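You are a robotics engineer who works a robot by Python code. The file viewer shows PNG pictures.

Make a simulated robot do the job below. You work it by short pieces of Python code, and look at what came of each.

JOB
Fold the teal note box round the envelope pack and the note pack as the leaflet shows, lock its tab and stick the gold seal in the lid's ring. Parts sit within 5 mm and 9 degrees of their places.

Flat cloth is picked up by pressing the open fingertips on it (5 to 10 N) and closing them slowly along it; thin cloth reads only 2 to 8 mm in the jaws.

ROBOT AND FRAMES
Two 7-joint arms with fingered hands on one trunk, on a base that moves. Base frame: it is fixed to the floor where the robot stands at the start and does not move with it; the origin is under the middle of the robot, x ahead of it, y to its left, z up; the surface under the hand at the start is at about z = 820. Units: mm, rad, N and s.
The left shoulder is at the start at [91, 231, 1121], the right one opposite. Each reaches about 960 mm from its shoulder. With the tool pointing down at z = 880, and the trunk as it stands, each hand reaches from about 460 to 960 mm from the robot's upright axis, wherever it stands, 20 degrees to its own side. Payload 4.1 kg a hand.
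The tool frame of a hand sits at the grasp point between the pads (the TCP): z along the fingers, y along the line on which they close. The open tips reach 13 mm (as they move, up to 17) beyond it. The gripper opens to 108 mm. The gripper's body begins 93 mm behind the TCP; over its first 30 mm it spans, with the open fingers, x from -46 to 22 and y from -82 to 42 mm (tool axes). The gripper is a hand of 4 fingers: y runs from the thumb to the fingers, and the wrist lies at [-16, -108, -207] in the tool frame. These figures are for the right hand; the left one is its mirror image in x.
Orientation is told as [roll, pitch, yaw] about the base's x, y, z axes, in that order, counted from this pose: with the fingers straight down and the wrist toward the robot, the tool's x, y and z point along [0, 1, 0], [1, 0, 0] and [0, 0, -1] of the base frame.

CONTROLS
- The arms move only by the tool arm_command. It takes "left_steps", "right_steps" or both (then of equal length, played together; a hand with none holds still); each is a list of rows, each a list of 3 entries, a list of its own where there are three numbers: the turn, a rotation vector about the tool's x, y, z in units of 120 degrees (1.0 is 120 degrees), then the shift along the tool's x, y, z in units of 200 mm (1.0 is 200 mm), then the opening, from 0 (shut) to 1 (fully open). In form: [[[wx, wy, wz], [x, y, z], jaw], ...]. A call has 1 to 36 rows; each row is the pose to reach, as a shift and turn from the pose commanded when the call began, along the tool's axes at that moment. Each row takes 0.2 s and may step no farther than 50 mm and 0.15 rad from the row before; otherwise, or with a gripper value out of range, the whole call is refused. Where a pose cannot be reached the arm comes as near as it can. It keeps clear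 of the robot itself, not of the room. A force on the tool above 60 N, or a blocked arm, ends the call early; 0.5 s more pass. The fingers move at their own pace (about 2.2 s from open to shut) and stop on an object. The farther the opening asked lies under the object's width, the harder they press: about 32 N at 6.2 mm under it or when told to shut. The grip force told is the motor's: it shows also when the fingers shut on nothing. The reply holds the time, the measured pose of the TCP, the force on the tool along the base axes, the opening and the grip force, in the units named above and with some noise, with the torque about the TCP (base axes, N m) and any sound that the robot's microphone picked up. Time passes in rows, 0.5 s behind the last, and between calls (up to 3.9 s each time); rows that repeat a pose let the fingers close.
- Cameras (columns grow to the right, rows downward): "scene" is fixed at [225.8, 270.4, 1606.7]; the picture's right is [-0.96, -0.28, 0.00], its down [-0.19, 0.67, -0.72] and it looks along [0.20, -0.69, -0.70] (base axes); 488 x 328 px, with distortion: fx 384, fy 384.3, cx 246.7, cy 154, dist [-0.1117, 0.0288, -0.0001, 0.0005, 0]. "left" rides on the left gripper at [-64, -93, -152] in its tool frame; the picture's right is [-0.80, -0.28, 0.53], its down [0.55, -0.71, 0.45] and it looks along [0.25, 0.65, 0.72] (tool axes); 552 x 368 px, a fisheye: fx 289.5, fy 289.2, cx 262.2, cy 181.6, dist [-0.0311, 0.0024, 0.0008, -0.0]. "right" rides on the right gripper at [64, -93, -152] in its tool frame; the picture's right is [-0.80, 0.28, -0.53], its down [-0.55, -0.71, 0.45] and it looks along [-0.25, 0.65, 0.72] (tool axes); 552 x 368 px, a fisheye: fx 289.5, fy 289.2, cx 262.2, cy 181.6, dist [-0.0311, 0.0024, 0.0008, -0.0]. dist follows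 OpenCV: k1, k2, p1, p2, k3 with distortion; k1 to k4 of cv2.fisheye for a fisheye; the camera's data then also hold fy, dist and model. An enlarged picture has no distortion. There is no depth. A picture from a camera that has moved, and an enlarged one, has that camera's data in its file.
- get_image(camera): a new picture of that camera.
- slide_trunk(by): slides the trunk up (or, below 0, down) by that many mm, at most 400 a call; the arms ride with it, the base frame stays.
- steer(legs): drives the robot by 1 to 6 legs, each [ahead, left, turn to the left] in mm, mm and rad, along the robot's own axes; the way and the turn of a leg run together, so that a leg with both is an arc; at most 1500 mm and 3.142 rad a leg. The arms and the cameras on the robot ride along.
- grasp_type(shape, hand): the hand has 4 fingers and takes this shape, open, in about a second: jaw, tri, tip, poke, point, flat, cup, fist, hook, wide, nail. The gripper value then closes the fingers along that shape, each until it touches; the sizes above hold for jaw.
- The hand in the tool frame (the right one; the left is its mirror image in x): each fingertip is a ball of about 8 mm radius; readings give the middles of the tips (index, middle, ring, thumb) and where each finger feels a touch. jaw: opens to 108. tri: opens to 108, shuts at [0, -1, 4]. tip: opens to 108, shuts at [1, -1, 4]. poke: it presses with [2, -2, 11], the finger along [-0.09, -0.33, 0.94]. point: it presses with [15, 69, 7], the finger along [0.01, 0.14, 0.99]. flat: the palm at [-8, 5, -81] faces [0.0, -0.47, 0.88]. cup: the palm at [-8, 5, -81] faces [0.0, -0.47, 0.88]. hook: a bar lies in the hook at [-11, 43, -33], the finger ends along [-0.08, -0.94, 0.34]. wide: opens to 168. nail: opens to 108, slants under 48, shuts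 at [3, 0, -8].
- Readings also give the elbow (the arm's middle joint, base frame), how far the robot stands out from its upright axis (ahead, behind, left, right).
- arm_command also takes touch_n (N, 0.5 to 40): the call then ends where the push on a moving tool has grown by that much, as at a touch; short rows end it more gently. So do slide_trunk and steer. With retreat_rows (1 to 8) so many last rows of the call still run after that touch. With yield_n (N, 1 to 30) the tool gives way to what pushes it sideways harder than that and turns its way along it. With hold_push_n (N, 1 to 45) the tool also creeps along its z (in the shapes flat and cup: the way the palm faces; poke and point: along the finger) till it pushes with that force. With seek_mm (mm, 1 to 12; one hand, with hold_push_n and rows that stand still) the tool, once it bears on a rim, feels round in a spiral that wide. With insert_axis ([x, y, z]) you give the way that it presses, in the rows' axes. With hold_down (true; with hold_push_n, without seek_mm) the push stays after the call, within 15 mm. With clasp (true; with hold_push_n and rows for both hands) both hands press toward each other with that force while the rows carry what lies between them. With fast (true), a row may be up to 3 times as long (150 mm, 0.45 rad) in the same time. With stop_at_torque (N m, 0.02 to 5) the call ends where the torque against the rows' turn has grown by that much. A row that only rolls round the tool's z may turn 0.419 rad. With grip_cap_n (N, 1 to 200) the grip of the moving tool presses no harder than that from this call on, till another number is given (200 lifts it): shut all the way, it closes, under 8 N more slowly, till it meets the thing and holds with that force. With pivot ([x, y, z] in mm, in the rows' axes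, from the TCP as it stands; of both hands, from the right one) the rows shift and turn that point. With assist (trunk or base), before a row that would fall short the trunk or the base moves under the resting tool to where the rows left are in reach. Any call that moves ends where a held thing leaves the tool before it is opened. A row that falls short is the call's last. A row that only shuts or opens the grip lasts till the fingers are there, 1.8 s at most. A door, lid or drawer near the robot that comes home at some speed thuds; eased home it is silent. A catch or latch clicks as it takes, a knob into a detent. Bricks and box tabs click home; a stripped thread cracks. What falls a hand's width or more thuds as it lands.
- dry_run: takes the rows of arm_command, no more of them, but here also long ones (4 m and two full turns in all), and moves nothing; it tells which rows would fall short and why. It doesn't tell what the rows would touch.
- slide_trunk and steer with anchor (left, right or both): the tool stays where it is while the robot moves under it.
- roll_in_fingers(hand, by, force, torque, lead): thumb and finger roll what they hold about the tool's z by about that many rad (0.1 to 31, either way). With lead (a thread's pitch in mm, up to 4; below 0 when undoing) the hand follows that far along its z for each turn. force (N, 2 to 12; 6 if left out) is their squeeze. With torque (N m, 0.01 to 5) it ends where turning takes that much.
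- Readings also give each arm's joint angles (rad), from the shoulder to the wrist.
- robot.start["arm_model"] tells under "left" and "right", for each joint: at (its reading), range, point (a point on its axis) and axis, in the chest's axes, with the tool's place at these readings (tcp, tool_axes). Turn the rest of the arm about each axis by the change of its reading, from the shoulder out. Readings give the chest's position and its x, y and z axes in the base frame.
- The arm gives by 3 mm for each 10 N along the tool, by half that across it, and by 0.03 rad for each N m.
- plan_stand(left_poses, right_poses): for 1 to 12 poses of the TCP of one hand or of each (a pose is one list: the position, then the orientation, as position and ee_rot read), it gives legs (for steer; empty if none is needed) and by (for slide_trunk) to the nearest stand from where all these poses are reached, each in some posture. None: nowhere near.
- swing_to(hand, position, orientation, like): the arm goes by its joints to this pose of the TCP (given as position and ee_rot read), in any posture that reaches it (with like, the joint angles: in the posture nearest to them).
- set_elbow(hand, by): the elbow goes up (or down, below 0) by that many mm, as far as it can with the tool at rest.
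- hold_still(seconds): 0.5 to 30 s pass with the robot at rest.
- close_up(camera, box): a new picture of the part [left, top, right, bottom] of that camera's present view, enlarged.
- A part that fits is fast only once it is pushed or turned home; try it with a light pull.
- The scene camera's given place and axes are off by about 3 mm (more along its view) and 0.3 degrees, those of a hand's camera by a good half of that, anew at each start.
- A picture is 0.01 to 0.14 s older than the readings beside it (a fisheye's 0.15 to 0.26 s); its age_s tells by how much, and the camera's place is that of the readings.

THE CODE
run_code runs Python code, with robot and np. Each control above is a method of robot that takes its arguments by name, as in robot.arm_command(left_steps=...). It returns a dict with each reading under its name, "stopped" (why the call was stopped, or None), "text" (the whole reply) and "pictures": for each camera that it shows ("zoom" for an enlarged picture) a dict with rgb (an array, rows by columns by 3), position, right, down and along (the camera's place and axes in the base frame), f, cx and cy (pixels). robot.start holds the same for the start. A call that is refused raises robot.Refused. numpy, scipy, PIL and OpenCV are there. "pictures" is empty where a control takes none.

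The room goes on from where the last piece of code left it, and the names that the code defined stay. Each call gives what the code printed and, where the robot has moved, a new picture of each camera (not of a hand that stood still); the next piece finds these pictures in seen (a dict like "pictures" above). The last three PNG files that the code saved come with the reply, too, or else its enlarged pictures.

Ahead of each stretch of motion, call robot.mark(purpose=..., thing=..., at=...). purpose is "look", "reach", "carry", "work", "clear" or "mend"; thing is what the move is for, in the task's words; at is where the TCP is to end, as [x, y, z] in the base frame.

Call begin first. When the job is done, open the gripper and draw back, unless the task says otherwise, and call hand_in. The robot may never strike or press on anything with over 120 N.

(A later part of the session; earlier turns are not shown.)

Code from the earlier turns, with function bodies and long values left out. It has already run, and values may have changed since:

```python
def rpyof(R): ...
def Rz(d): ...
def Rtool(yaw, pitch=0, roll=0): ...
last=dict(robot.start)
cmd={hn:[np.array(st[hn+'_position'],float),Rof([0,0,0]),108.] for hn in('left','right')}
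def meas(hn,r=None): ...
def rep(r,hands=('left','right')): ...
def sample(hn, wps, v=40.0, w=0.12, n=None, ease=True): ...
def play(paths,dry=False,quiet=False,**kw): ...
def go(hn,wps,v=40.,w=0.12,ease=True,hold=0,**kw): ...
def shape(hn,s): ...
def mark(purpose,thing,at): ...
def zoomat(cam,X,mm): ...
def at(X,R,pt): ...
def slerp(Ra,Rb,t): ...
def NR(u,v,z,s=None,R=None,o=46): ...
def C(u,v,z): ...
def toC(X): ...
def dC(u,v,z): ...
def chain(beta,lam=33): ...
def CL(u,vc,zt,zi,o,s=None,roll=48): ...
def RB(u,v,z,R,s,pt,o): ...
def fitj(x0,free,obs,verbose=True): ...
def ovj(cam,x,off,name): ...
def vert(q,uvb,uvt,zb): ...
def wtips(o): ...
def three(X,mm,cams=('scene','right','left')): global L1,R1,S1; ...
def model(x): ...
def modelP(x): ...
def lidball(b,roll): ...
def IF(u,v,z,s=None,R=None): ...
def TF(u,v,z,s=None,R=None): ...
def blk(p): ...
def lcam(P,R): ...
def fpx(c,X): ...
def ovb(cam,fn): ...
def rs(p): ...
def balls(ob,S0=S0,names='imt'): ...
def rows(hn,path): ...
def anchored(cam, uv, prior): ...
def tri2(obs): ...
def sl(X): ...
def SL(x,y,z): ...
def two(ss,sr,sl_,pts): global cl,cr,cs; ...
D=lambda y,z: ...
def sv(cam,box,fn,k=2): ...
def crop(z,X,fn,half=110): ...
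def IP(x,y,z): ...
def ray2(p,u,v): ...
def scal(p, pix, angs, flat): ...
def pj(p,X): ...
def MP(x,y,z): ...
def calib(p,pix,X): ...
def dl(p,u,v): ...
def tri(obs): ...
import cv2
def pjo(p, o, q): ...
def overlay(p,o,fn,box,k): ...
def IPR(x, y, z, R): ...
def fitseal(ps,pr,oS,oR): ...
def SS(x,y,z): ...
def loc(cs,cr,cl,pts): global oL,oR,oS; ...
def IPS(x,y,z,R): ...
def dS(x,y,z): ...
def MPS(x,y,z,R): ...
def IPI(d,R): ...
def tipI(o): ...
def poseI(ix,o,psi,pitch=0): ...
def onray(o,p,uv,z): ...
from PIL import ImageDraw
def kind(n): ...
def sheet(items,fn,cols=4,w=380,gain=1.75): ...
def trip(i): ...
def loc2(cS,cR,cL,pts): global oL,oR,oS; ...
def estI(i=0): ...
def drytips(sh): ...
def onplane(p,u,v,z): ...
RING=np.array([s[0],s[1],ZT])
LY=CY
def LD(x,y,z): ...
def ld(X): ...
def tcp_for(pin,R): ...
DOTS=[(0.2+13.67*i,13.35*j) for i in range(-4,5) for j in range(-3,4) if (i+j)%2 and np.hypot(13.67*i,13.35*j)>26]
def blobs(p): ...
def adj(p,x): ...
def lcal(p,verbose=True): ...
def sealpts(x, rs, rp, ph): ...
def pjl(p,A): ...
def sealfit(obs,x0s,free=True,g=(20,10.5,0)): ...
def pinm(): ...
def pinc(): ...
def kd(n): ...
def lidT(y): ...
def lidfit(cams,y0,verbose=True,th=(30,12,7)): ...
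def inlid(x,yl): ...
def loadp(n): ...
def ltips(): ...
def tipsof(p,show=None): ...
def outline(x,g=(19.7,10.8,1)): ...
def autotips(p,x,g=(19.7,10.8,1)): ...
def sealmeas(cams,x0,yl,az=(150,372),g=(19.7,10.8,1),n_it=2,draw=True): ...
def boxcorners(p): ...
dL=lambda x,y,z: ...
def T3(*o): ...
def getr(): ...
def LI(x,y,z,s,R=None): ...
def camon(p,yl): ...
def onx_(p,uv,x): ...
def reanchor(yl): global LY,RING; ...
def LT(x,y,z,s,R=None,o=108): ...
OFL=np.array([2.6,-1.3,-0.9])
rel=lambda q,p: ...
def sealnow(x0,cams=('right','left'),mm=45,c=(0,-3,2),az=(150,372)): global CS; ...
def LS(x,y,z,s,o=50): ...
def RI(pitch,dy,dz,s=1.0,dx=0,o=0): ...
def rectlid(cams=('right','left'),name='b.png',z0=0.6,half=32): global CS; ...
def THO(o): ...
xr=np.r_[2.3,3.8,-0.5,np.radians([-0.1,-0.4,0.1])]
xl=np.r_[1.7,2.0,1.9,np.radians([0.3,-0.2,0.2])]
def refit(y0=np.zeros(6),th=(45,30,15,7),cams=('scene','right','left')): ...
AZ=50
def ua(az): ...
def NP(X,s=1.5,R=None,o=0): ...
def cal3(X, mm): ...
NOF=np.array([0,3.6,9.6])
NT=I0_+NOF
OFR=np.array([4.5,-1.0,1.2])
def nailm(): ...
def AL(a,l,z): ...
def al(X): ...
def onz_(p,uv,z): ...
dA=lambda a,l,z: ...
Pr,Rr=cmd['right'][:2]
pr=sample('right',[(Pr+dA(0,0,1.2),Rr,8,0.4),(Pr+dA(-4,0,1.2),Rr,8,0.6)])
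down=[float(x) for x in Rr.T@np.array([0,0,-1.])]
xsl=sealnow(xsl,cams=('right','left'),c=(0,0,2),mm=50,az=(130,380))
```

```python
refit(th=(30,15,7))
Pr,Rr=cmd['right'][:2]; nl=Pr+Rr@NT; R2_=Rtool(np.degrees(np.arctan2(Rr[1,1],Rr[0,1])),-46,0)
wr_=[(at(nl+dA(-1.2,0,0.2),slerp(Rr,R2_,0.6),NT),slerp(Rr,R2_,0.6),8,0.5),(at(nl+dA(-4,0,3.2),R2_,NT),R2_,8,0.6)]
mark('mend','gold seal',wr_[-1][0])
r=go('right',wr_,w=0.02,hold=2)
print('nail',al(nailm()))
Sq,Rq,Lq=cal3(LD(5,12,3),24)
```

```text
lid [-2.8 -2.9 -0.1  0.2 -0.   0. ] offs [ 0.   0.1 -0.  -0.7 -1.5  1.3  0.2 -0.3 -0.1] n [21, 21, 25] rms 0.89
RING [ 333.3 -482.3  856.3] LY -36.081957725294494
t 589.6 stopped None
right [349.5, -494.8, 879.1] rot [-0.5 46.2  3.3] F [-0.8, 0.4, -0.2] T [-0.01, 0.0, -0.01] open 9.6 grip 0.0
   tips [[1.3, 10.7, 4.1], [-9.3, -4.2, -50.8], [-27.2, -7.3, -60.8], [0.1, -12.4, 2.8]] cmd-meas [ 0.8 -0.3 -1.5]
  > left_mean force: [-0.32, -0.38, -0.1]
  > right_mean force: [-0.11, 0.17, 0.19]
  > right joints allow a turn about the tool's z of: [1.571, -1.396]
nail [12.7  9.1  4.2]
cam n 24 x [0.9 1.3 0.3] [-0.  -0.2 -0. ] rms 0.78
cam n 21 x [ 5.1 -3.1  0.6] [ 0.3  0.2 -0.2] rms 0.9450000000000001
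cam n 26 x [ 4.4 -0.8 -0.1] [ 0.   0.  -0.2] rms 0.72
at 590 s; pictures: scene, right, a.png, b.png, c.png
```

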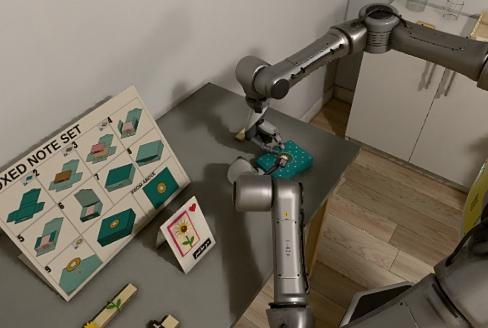

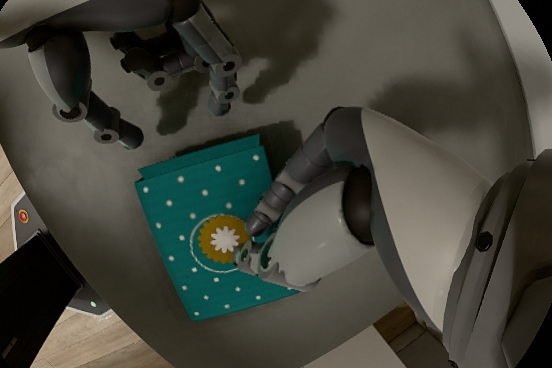

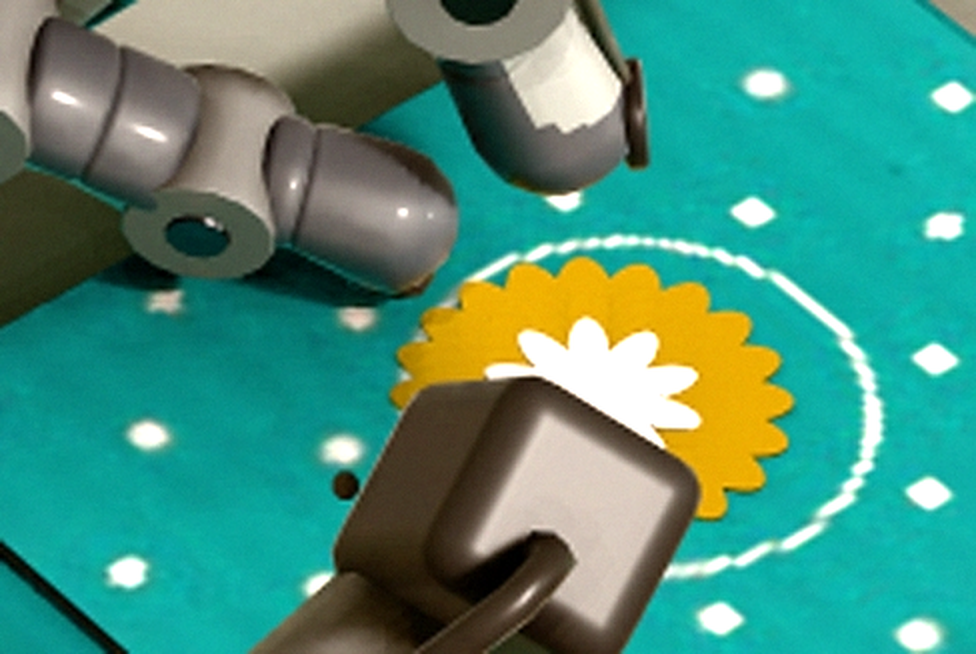

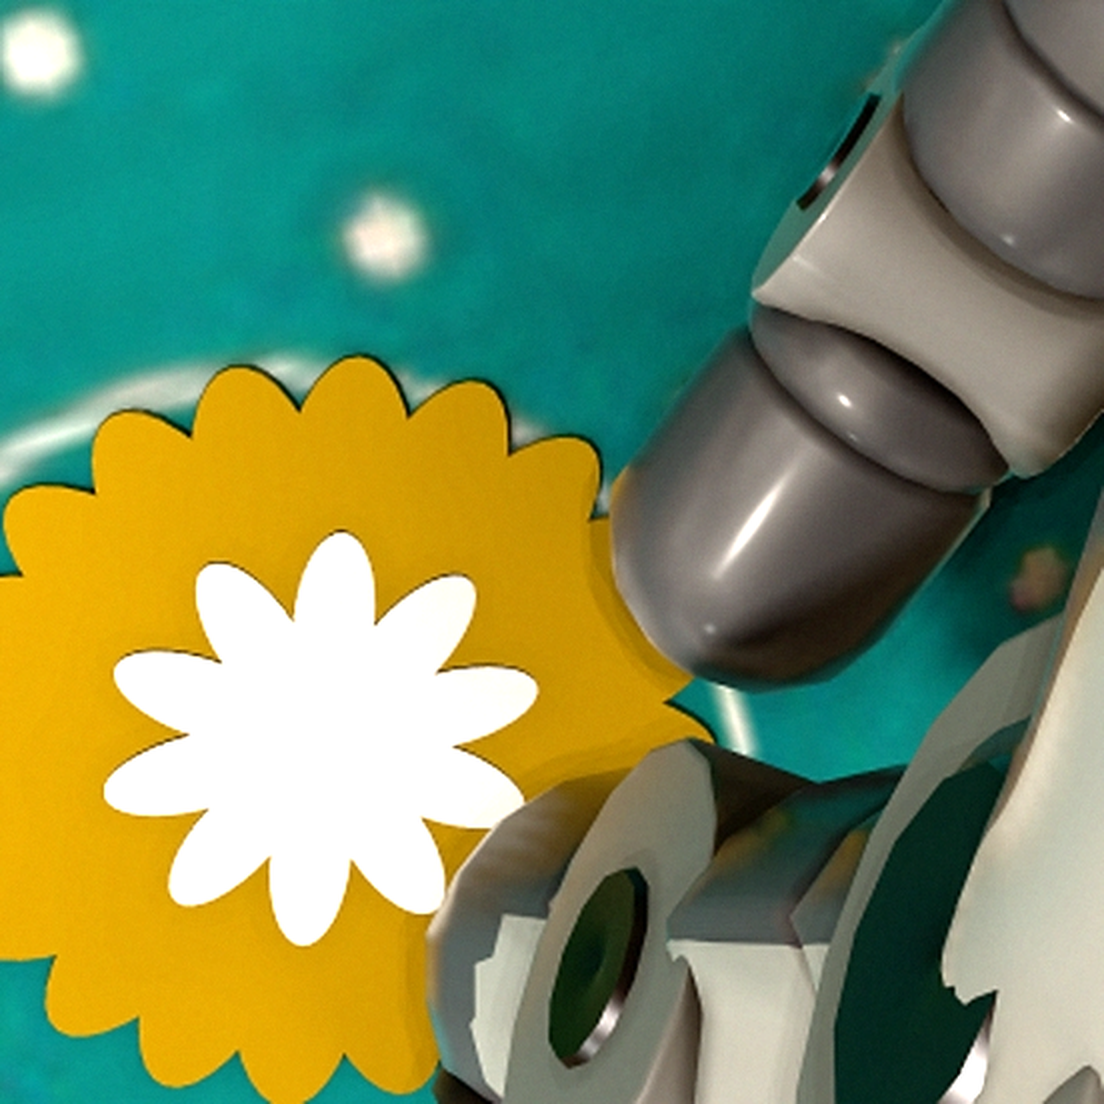

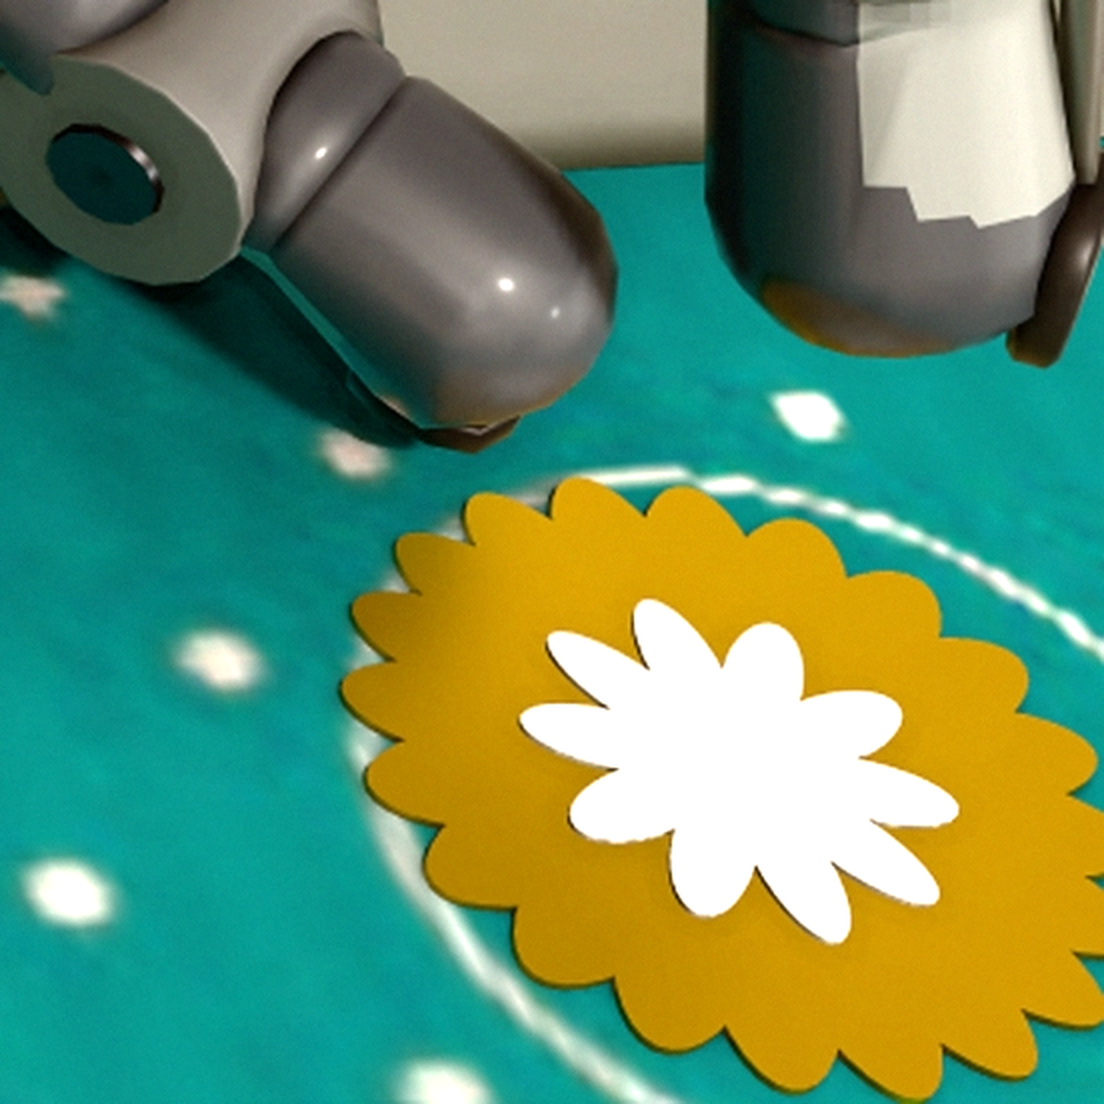

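```python
import inspect
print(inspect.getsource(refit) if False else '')
try:
    refit()
except Exception as e:
    print('ERR',e)
print(RING,LY)
try:
    rectlid()
except Exception as e:
    print('ERR',e)
```

```text
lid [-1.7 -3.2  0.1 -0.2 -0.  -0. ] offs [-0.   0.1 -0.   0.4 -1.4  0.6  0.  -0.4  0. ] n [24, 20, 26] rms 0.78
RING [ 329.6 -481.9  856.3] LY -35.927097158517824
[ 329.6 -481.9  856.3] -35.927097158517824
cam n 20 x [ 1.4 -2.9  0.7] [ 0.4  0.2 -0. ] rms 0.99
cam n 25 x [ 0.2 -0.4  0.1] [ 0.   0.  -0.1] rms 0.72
at 590 s; pictures: b.png
```

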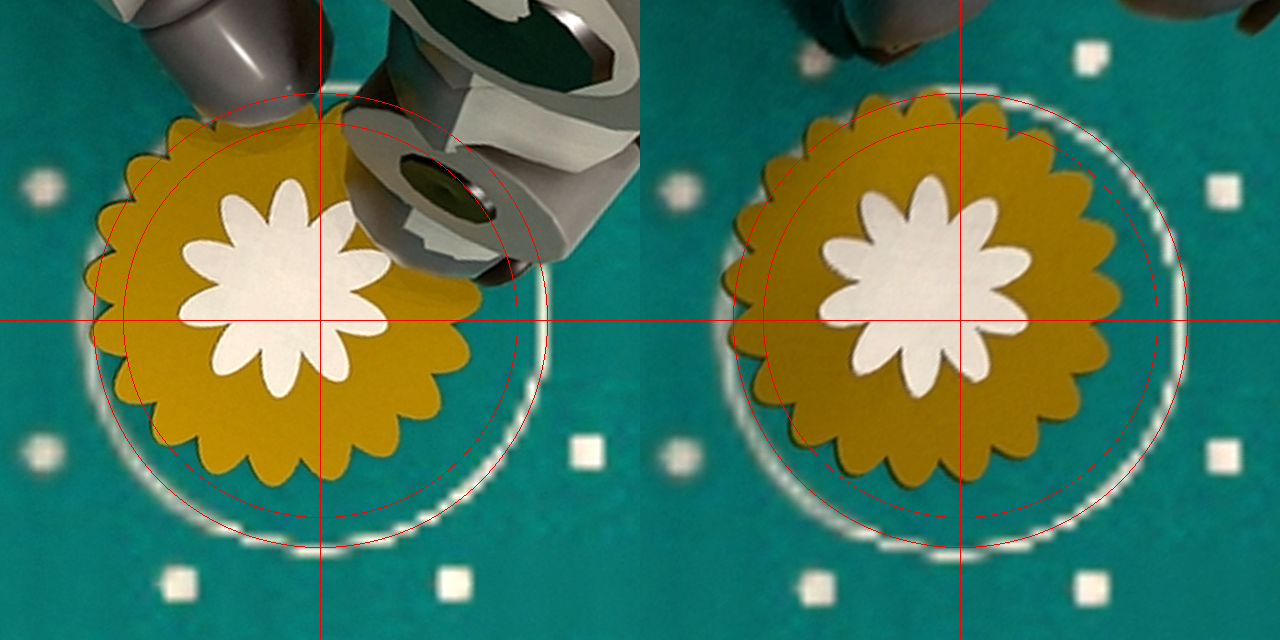

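```python
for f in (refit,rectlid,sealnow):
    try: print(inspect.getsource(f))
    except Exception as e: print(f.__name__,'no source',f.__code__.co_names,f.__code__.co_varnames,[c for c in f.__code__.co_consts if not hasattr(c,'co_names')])
import types
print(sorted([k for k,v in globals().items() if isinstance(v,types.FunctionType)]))
for c in ('scene','left','right'):
    p=robot.get_image(camera=c)['pictures'][c]
    from PIL import Image
    Image.fromarray(p['rgb']).resize((p['rgb'].shape[1]*2,p['rgb'].shape[0]*2),Image.LANCZOS).save({'scene':'a','left':'b','right':'c'}[c]+'.png')
```

```text
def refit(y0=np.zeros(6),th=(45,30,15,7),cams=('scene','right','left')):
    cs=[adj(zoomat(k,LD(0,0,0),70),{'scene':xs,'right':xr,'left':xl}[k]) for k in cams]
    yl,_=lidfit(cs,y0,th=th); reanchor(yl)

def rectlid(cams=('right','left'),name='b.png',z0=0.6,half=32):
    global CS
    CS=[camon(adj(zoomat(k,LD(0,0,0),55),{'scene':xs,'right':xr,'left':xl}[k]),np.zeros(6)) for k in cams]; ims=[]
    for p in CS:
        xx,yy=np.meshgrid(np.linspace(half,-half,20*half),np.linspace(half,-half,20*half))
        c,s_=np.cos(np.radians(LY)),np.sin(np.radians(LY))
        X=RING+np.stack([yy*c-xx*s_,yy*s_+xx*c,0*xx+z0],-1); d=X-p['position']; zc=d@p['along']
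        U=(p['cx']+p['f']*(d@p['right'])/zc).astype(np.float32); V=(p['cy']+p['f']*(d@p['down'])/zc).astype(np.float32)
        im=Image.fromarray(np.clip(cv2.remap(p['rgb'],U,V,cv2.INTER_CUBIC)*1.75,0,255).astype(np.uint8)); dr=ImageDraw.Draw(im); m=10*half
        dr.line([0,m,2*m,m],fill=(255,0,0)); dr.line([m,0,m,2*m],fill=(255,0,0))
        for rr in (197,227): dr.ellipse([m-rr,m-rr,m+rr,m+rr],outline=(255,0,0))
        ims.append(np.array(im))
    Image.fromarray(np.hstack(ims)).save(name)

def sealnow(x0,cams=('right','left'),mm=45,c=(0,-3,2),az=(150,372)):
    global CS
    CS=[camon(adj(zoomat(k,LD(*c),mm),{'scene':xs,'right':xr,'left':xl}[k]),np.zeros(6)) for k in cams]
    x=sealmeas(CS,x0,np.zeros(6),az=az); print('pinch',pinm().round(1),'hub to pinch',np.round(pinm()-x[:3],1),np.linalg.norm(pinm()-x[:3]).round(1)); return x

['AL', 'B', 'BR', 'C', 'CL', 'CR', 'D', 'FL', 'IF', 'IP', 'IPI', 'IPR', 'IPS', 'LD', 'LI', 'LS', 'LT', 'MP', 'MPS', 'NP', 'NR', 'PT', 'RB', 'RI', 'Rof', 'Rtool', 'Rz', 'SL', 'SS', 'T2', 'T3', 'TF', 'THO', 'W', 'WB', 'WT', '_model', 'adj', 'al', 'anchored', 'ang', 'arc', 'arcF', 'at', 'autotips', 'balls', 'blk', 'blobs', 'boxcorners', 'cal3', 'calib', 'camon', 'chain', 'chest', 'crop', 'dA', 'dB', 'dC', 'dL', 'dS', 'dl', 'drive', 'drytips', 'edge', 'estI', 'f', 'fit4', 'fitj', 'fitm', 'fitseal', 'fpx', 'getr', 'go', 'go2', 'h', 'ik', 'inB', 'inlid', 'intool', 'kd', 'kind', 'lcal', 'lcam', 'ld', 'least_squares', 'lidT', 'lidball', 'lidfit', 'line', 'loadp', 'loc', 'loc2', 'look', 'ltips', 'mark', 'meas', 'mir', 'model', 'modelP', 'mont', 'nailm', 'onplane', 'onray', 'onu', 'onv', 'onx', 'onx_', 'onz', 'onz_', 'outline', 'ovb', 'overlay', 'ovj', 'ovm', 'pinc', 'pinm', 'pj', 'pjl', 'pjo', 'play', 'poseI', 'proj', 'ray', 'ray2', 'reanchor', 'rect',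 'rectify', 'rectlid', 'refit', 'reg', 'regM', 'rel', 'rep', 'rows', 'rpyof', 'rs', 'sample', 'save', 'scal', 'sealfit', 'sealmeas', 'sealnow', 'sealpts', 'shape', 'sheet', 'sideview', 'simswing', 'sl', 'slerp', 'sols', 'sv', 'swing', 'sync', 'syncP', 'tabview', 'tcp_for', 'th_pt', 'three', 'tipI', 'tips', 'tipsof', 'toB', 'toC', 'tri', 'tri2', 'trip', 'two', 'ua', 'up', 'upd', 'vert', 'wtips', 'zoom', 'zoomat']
at 590 s; pictures: a.png, b.png, c.png
```

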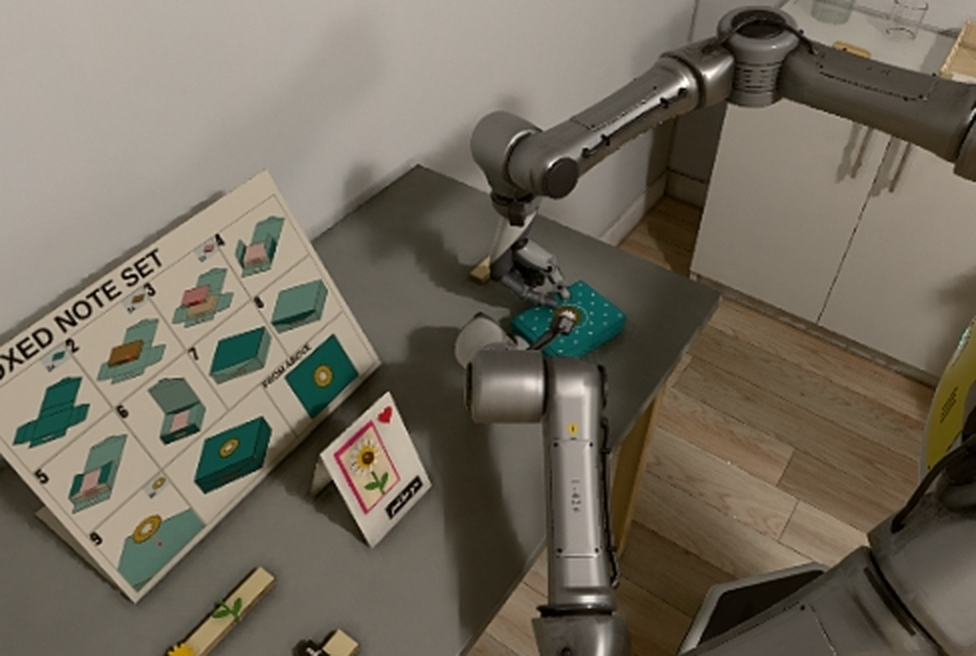

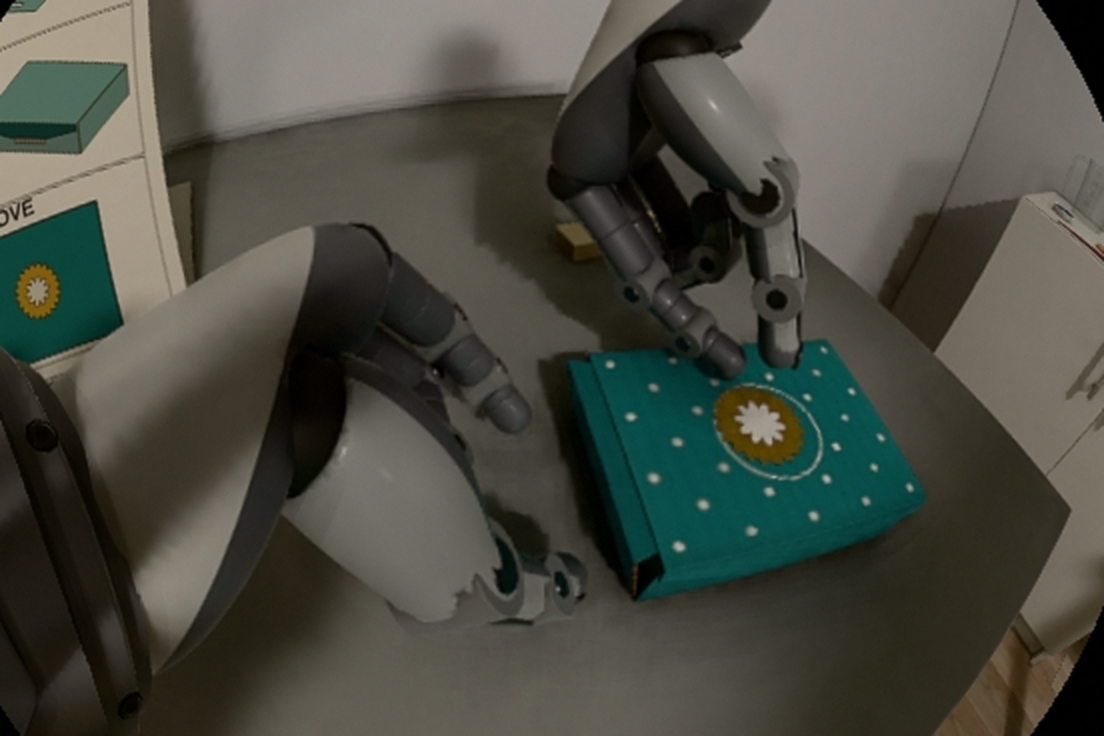

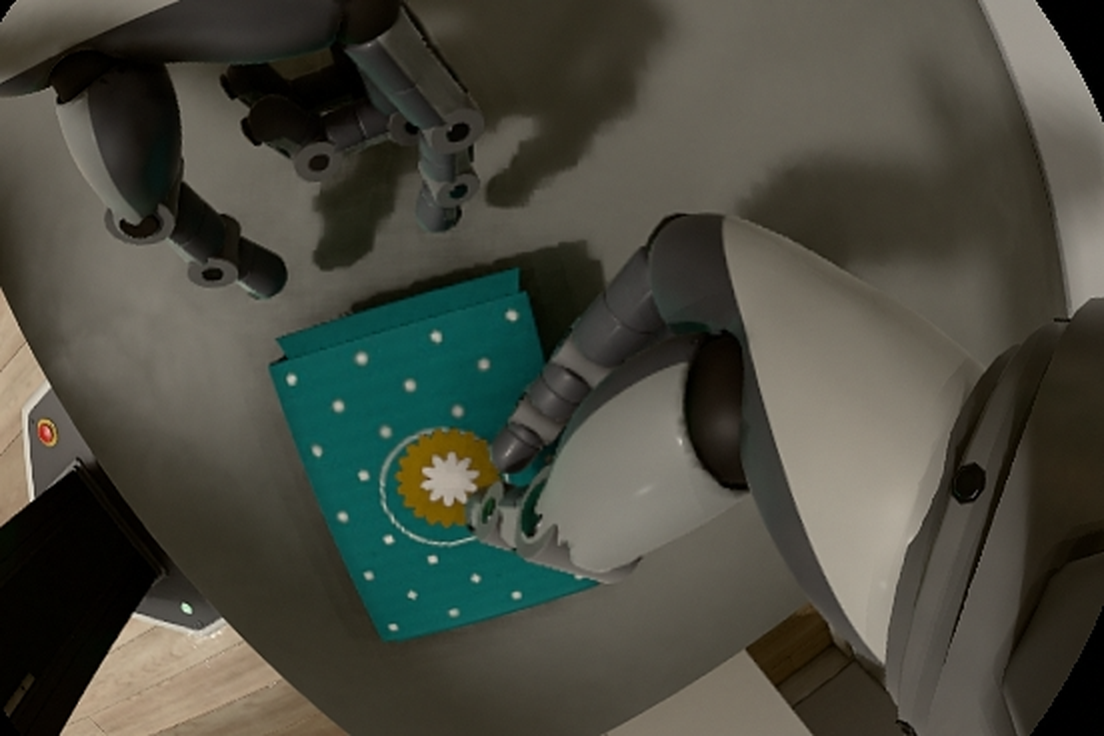

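```python
print(np.round(np.array(DOTS),2).tolist())
def rectp(p,x0,x1,y0,y1,z,s=10):
    xx,yy=np.meshgrid(x1-(np.arange(int((x1-x0)*s))+.5)/s,y1-(np.arange(int((y1-y0)*s))+.5)/s)
    c,s_=np.cos(np.radians(LY)),np.sin(np.radians(LY))
    X=RING+np.stack([yy*c-xx*s_,yy*s_+xx*c,0*xx+z],-1); d=X-p['position']; zc=d@p['along']
    U=(p['cx']+p['f']*(d@p['right'])/zc).astype(np.float32); V=(p['cy']+p['f']*(d@p['down'])/zc).astype(np.float32)
    return cv2.remap(p['rgb'],U,V,cv2.INTER_CUBIC)
CW=[camon(adj(zoomat(k,LD(0,0,0),80),{'right':xr,'left':xl}[k]),np.zeros(6)) for k in ('right','left')]
RW=[]
for p,n in zip(CW,'ab'):
    print(p['rgb'].shape,p['f'],ld(p['position']).round(1))
    a=rectp(p,-75,75,-60,60,0,9); RW.append(a)
    im=Image.fromarray(np.clip(a*1.6,0,255).astype(np.uint8)); dr=ImageDraw.Draw(im)
    for x,y in DOTS: u,v=(75-x)*9,(60-y)*9; dr.line([u-4,v,u+4,v],fill=(255,0,0)); dr.line([u,v-4,u,v+4],fill=(255,0,0))
    dr.line([675,0,675,1080],fill=(255,0,0)); dr.line([0,540,1350,540],fill=(255,0,0))
    im.save(n+'.png')
```

```text
[[-54.48, -40.05], [-54.48, -13.35], [-54.48, 13.35], [-54.48, 40.05], [-40.81, -26.7], [-40.81, 0.0], [-40.81, 26.7], [-27.14, -40.05], [-27.14, -13.35], [-27.14, 13.35], [-27.14, 40.05], [-13.47, -26.7], [-13.47, 26.7], [0.2, -40.05], [0.2, 40.05], [13.87, -26.7], [13.87, 26.7], [27.54, -40.05], [27.54, -13.35], [27.54, 13.35], [27.54, 40.05], [41.21, -26.7], [41.21, 0.0], [41.21, 26.7], [54.88, -40.05], [54.88, -13.35], [54.88, 13.35], [54.88, 40.05]]
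cam n 20 x [ 1.2 -2.3  0.4] [0.2 0.2 0. ] rms 0.675
cam n 26 x [ 0.3 -0.4 -0.1] [ 0.   0.  -0.1] rms 0.48
(552, 552, 3) 580.9 [ 85.2  18.  194.8]
(552, 552, 3) 520.7 [ 130.9 -107.1  154. ]
at 590 s; pictures: a.png, b.png
```

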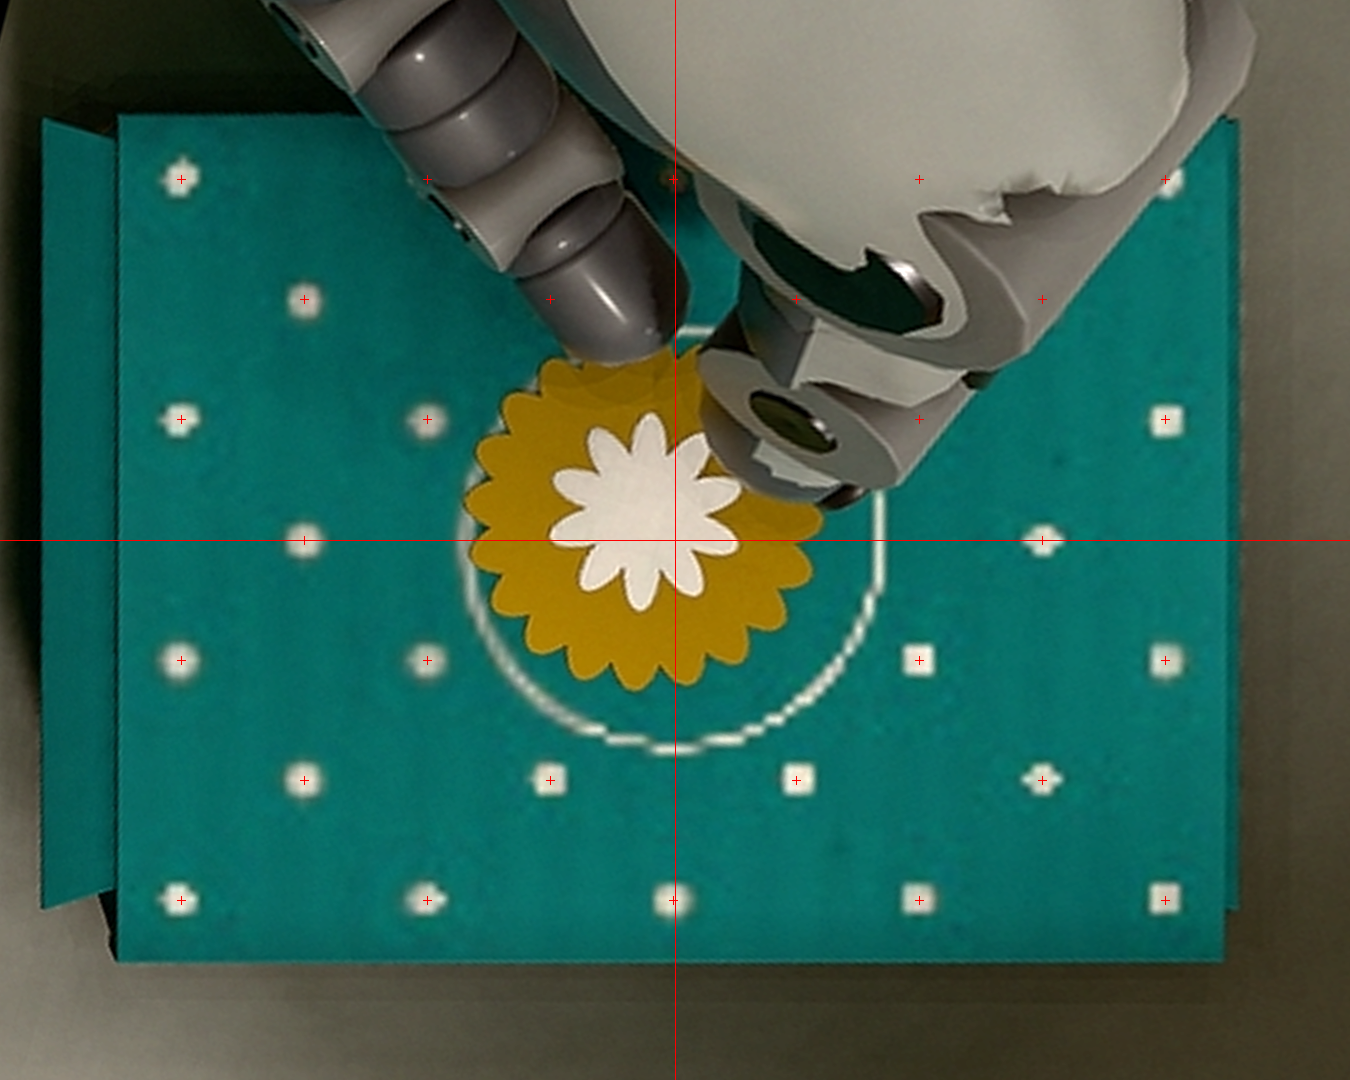

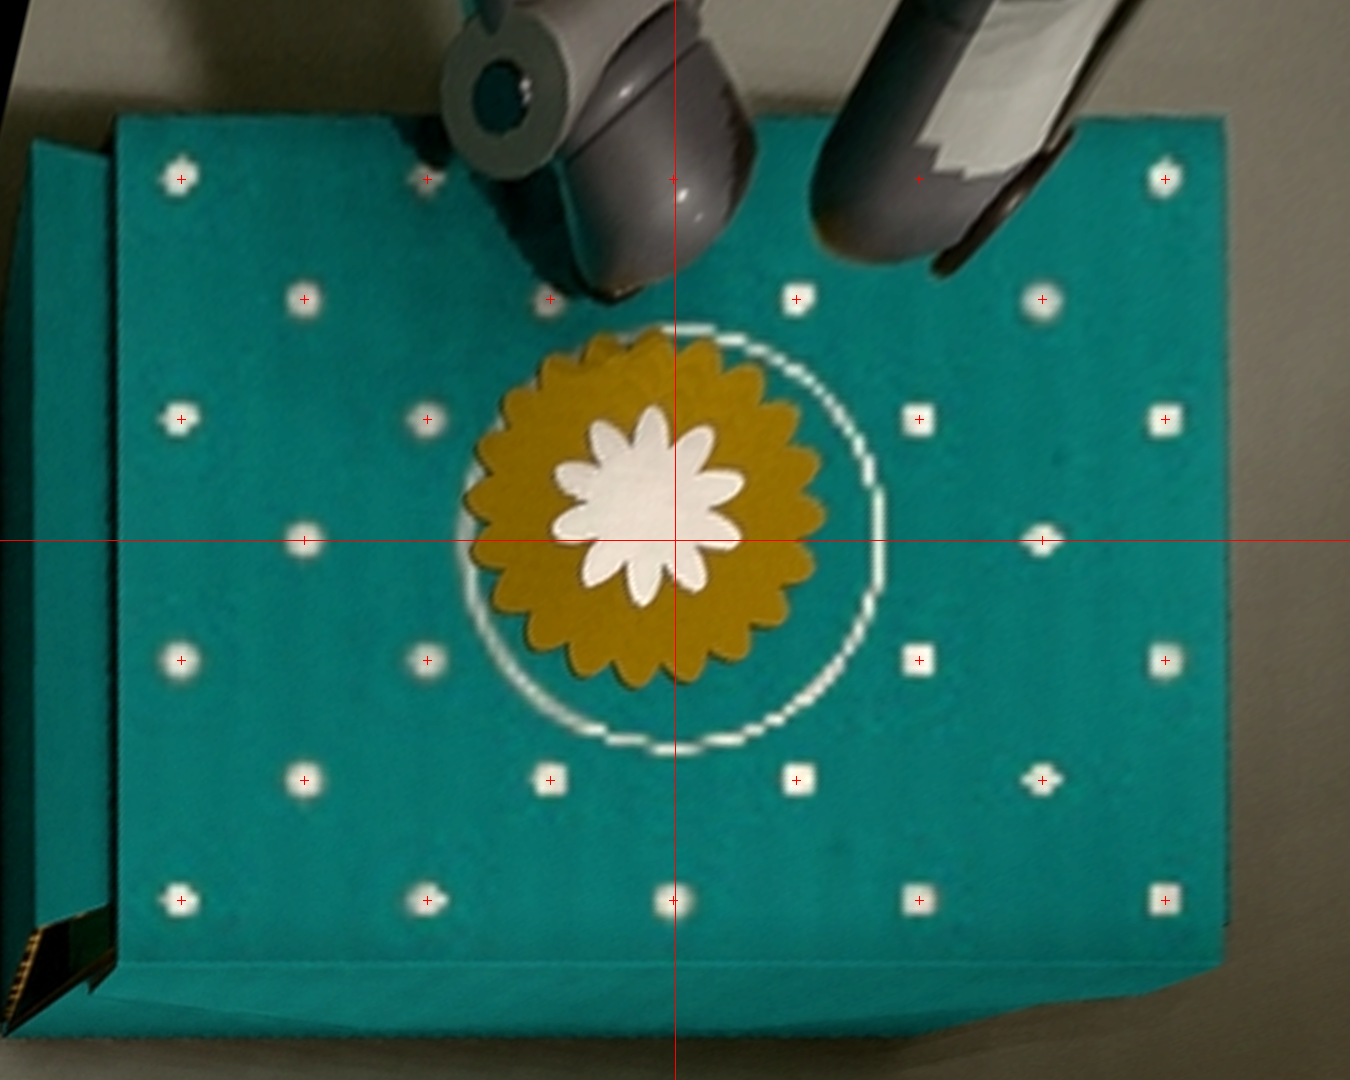

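```python
print('NOF',NOF,'OFR',OFR,'OFL',OFL)
print('right tips',last['right_fingertips'],'left tips',last['left_fingertips'])
print('nail',nailm().round(1))
P,R=meas('right'); t=np.array(last['right_fingertips'])
print('index ball',(ld(P+R@t[0])+OFR).round(1),'thumb',(ld(P+R@t[3])+OFR).round(1))
print('cmd',cmd['right'][0].round(1),np.degrees(rpyof(cmd['right'][1])) if True else '',cmd['right'][2])
print('left',ltips(),cmd['left'][0].round(1),np.degrees(rpyof(cmd['left'][1])),cmd['left'][2])
Rl=cmd['left'][1]
for k,n in enumerate('xyz'): print('left tool',n,(ld(RING+Rl[:,k])).round(2))
for pt in (-46,-30,-20,-10,0,10):
    R=Rtool(3.3,pt,0); print(pt,'nail below ball centre',(-(R@NOF)[2]).round(1),'thumb above index',((R@(t[3]-t[0]))[2]).round(1))
```

```text
NOF [0.  3.6 9.6] OFR [ 4.5 -1.   1.2] OFL [ 2.6 -1.3 -0.9]
right tips [[1.3, 10.7, 4.1], [-9.3, -4.2, -50.8], [-27.2, -7.3, -60.8], [0.1, -12.4, 2.8]] left tips [[-0.4, 31.9, 3.8], [10.2, -3.7, -51.0], [26.8, -7.7, -59.9], [2.5, -32.9, 3.4]]
nail [ 6.7 21.9  4.2]
index ball [ 9.5 25.3 13.4] thumb [-0.9 14.4 31. ]
cmd [ 350.3 -495.1  877.6] [ 0.  46.   3.6] 8.0
left (array([90.2, 26. , -7.3]), array([ 86.1, -38.7, -10.2])) [ 377.3 -407.2  851.8] [-40.   -1.  -30.4] 50.0
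left tool x [ 0.8 -0.1 -0.6]
left tool y [0.1 1.  0. ]
left tool z [-0.6  0.1 -0.8]
-46 nail below ball centre 9.3 thumb above index 17.5
-30 nail below ball centre 10.1 thumb above index 12.7
-20 nail below ball centre 10.3 thumb above index 9.1
-10 nail below ball centre 10.1 thumb above index 5.3
0 nail below ball centre 9.6 thumb above index 1.3
10 nail below ball centre 8.8 thumb above index -2.7
at 590 s; pictures: none, as the robot has not moved
```

```python
SC_=np.array([3.6,3.2,0.75])
RP_=Rtool(3.3,4,0); PPT=np.array([15,69,7.])
cmd['right'][0]=cmd['right'][0].copy()
HOV=at(LD(*(SC_+[0,0,24]-OFR)),RP_,PPT)
P0=cmd['right'][0]
pr=sample('right',[(P0+np.array([-6,0,14]),slerp(cmd['right'][1],RP_,0.15) if True else None,8,20),(HOV,RP_,8,25)],v=25,w=0.11)
RL_=Rz(-3.6)@cmd['left'][1]
tl=np.array(last['left_fingertips']); midl=(tl[0]+tl[3])/2
def LW(x,y=2.5,z=-9.): return at(LD(*(np.array([x,y,z])-OFL)),RL_,midl)
pl=sample('left',[(LW(82),RL_,50)],n=len(pr))
print(len(pr),HOV.round(1),LW(82).round(1))
tr=np.array(last['right_fingertips'])
for (P,R,o),(Pl,Rl,_) in zip(pr,pl):
    print((ld(P+R@(tr[0]+NOF))+OFR).round(0),(ld(P+R@tr[3])+OFR).round(0),'cams',np.linalg.norm(P+R@[64,-93,-152]-Pl-Rl@[-64,-93,-152]).round(0))
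r=play({'right':pr,'left':pl},dry=True)
```

```text
9 [ 264.1 -504.1  882. ] [ 380.5 -418.9  851.6]
[ 6. 21. 13.] [-3. 12. 39.] cams 136.0
[ 4. 19. 17.] [-6.  8. 42.] cams 132.0
[ 1. 15. 17.] [-11.   2.  40.] cams 129.0
[-4.  9. 18.] [-17.  -5.  39.] cams 130.0
[-10.   2.  18.] [-25. -14.  36.] cams 139.0
[-17.  -6.  18.] [-34. -23.  34.] cams 154.0
[-25. -14.  17.] [-42. -33.  30.] cams 172.0
[-33. -22.  16.] [-51. -42.  27.] cams 191.0
[-41. -30.  14.] [-59. -51.  23.] cams 211.0
every row is in reach
left fingertips at the last pose, as now bent (base frame): [[405.0, -437.0, 849.0], [398.0, -381.0, 884.0], [405.0, -363.0, 880.0], [352.0, -398.0, 847.0]]
right fingertips at the last pose, as now bent (base frame): [[275.0, -503.0, 880.0], [257.0, -514.0, 934.0], [254.0, -532.0, 942.0], [252.0, -505.0, 879.0]]
at 590 s; pictures: scene
```

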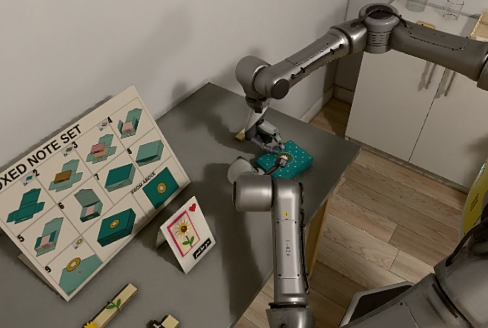

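```python
HOV=at(LD(*(SC_+[0,0,28]-OFR)),RP_,PPT)
pr=sample('right',[(P0+np.array([-6,0,14]),slerp(cmd['right'][1],RP_,0.15),8,20),(HOV,RP_,8,25)],v=25,w=0.11)
pl=sample('left',[(LW(82),RL_,50)],n=len(pr))
mark('reach','gold seal',HOV)
r=play({'right':pr,'left':pl})
r=shape('right','point'); rep(r)
P,R=meas('right'); t=np.array(last['right_fingertips'])
print([(ld(P+R@x)+OFR).round(1) for x in t]); print([x+OFL for x in ltips()])
Sq,Rq,Lq=cal3(LD(15,0,0),75)
```

```text
t 592.0 stopped None
right [263.9, -503.0, 886.0] rot [-0.1 -3.8  3.6] F [-0.2, -0.5, -0.3] T [0.0, 0.0, 0.0] open 9.6 grip 0.1
   tips [[1.3, 10.7, 4.1], [-9.3, -4.2, -50.8], [-27.2, -7.3, -60.8], [0.1, -12.4, 2.8]] cmd-meas [ 0.2 -1.1  0. ]
left [378.5, -417.2, 851.4] rot [-39.8  -0.9 -33.7] F [0.4, 0.1, 0.4] T [-0.03, 0.01, 0.02] open 49.9 grip 0.1
   tips [[-0.4, 31.9, 3.8], [10.2, -3.7, -51.0], [26.8, -7.7, -59.9], [2.5, -32.9, 3.4]] cmd-meas [ 2.  -1.7  0.2]
  > left joints allow a turn about the tool's z of: [3.491, -2.269]
  > right joints allow a turn about the tool's z of: [1.396, -1.047]
t 593.6 stopped None
left [378.3, -417.1, 851.6] rot [-39.8  -0.9 -33.7] F [-0.1, 0.2, 0.2] T [0.01, 0.01, 0.02] open 49.9 grip 0.0
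   tips [[-0.4, 31.9, 3.8], [10.2, -3.7, -51.0], [26.8, -7.7, -59.9], [2.5, -32.9, 3.4]] cmd-meas [ 2.2 -1.8  0. ]
right [263.4, -503.4, 886.5] rot [-0.1 -3.7  3.6] F [-0.4, -0.6, 0.3] T [-0.01, -0.02, 0.0] open 0.0 grip 0.1
   tips [[15.1, 68.7, 0.1], [-10.7, -7.9, -54.7], [-27.8, -11.0, -60.3], [10.9, 36.0, -28.7]] cmd-meas [ 0.7 -0.7 -0.5]
[array([ 3.5,  1.3, 35.7]), array([-67.2, -44. ,  85.5]), array([-82.6, -35.8,  90.9]), array([-21.6, -22.6,  62.3])]
[array([82.2, 32.1, -7.8]), array([ 82.1, -32.7, -10.3])]
cam n 21 x [ 0.   0.8 -0.1] [-0. -0. -0.] rms 0.8699999999999999
cam n 20 x [ 2.5  1.2 -0.1] [-0.2  0.4 -0.2] rms 0.75
cam n 25 x [ 0.9 -0.7  0.1] [-0.   0.1 -0.1] rms 0.72
at 594 s; pictures: scene, right, left, a.png, b.png, c.png
```

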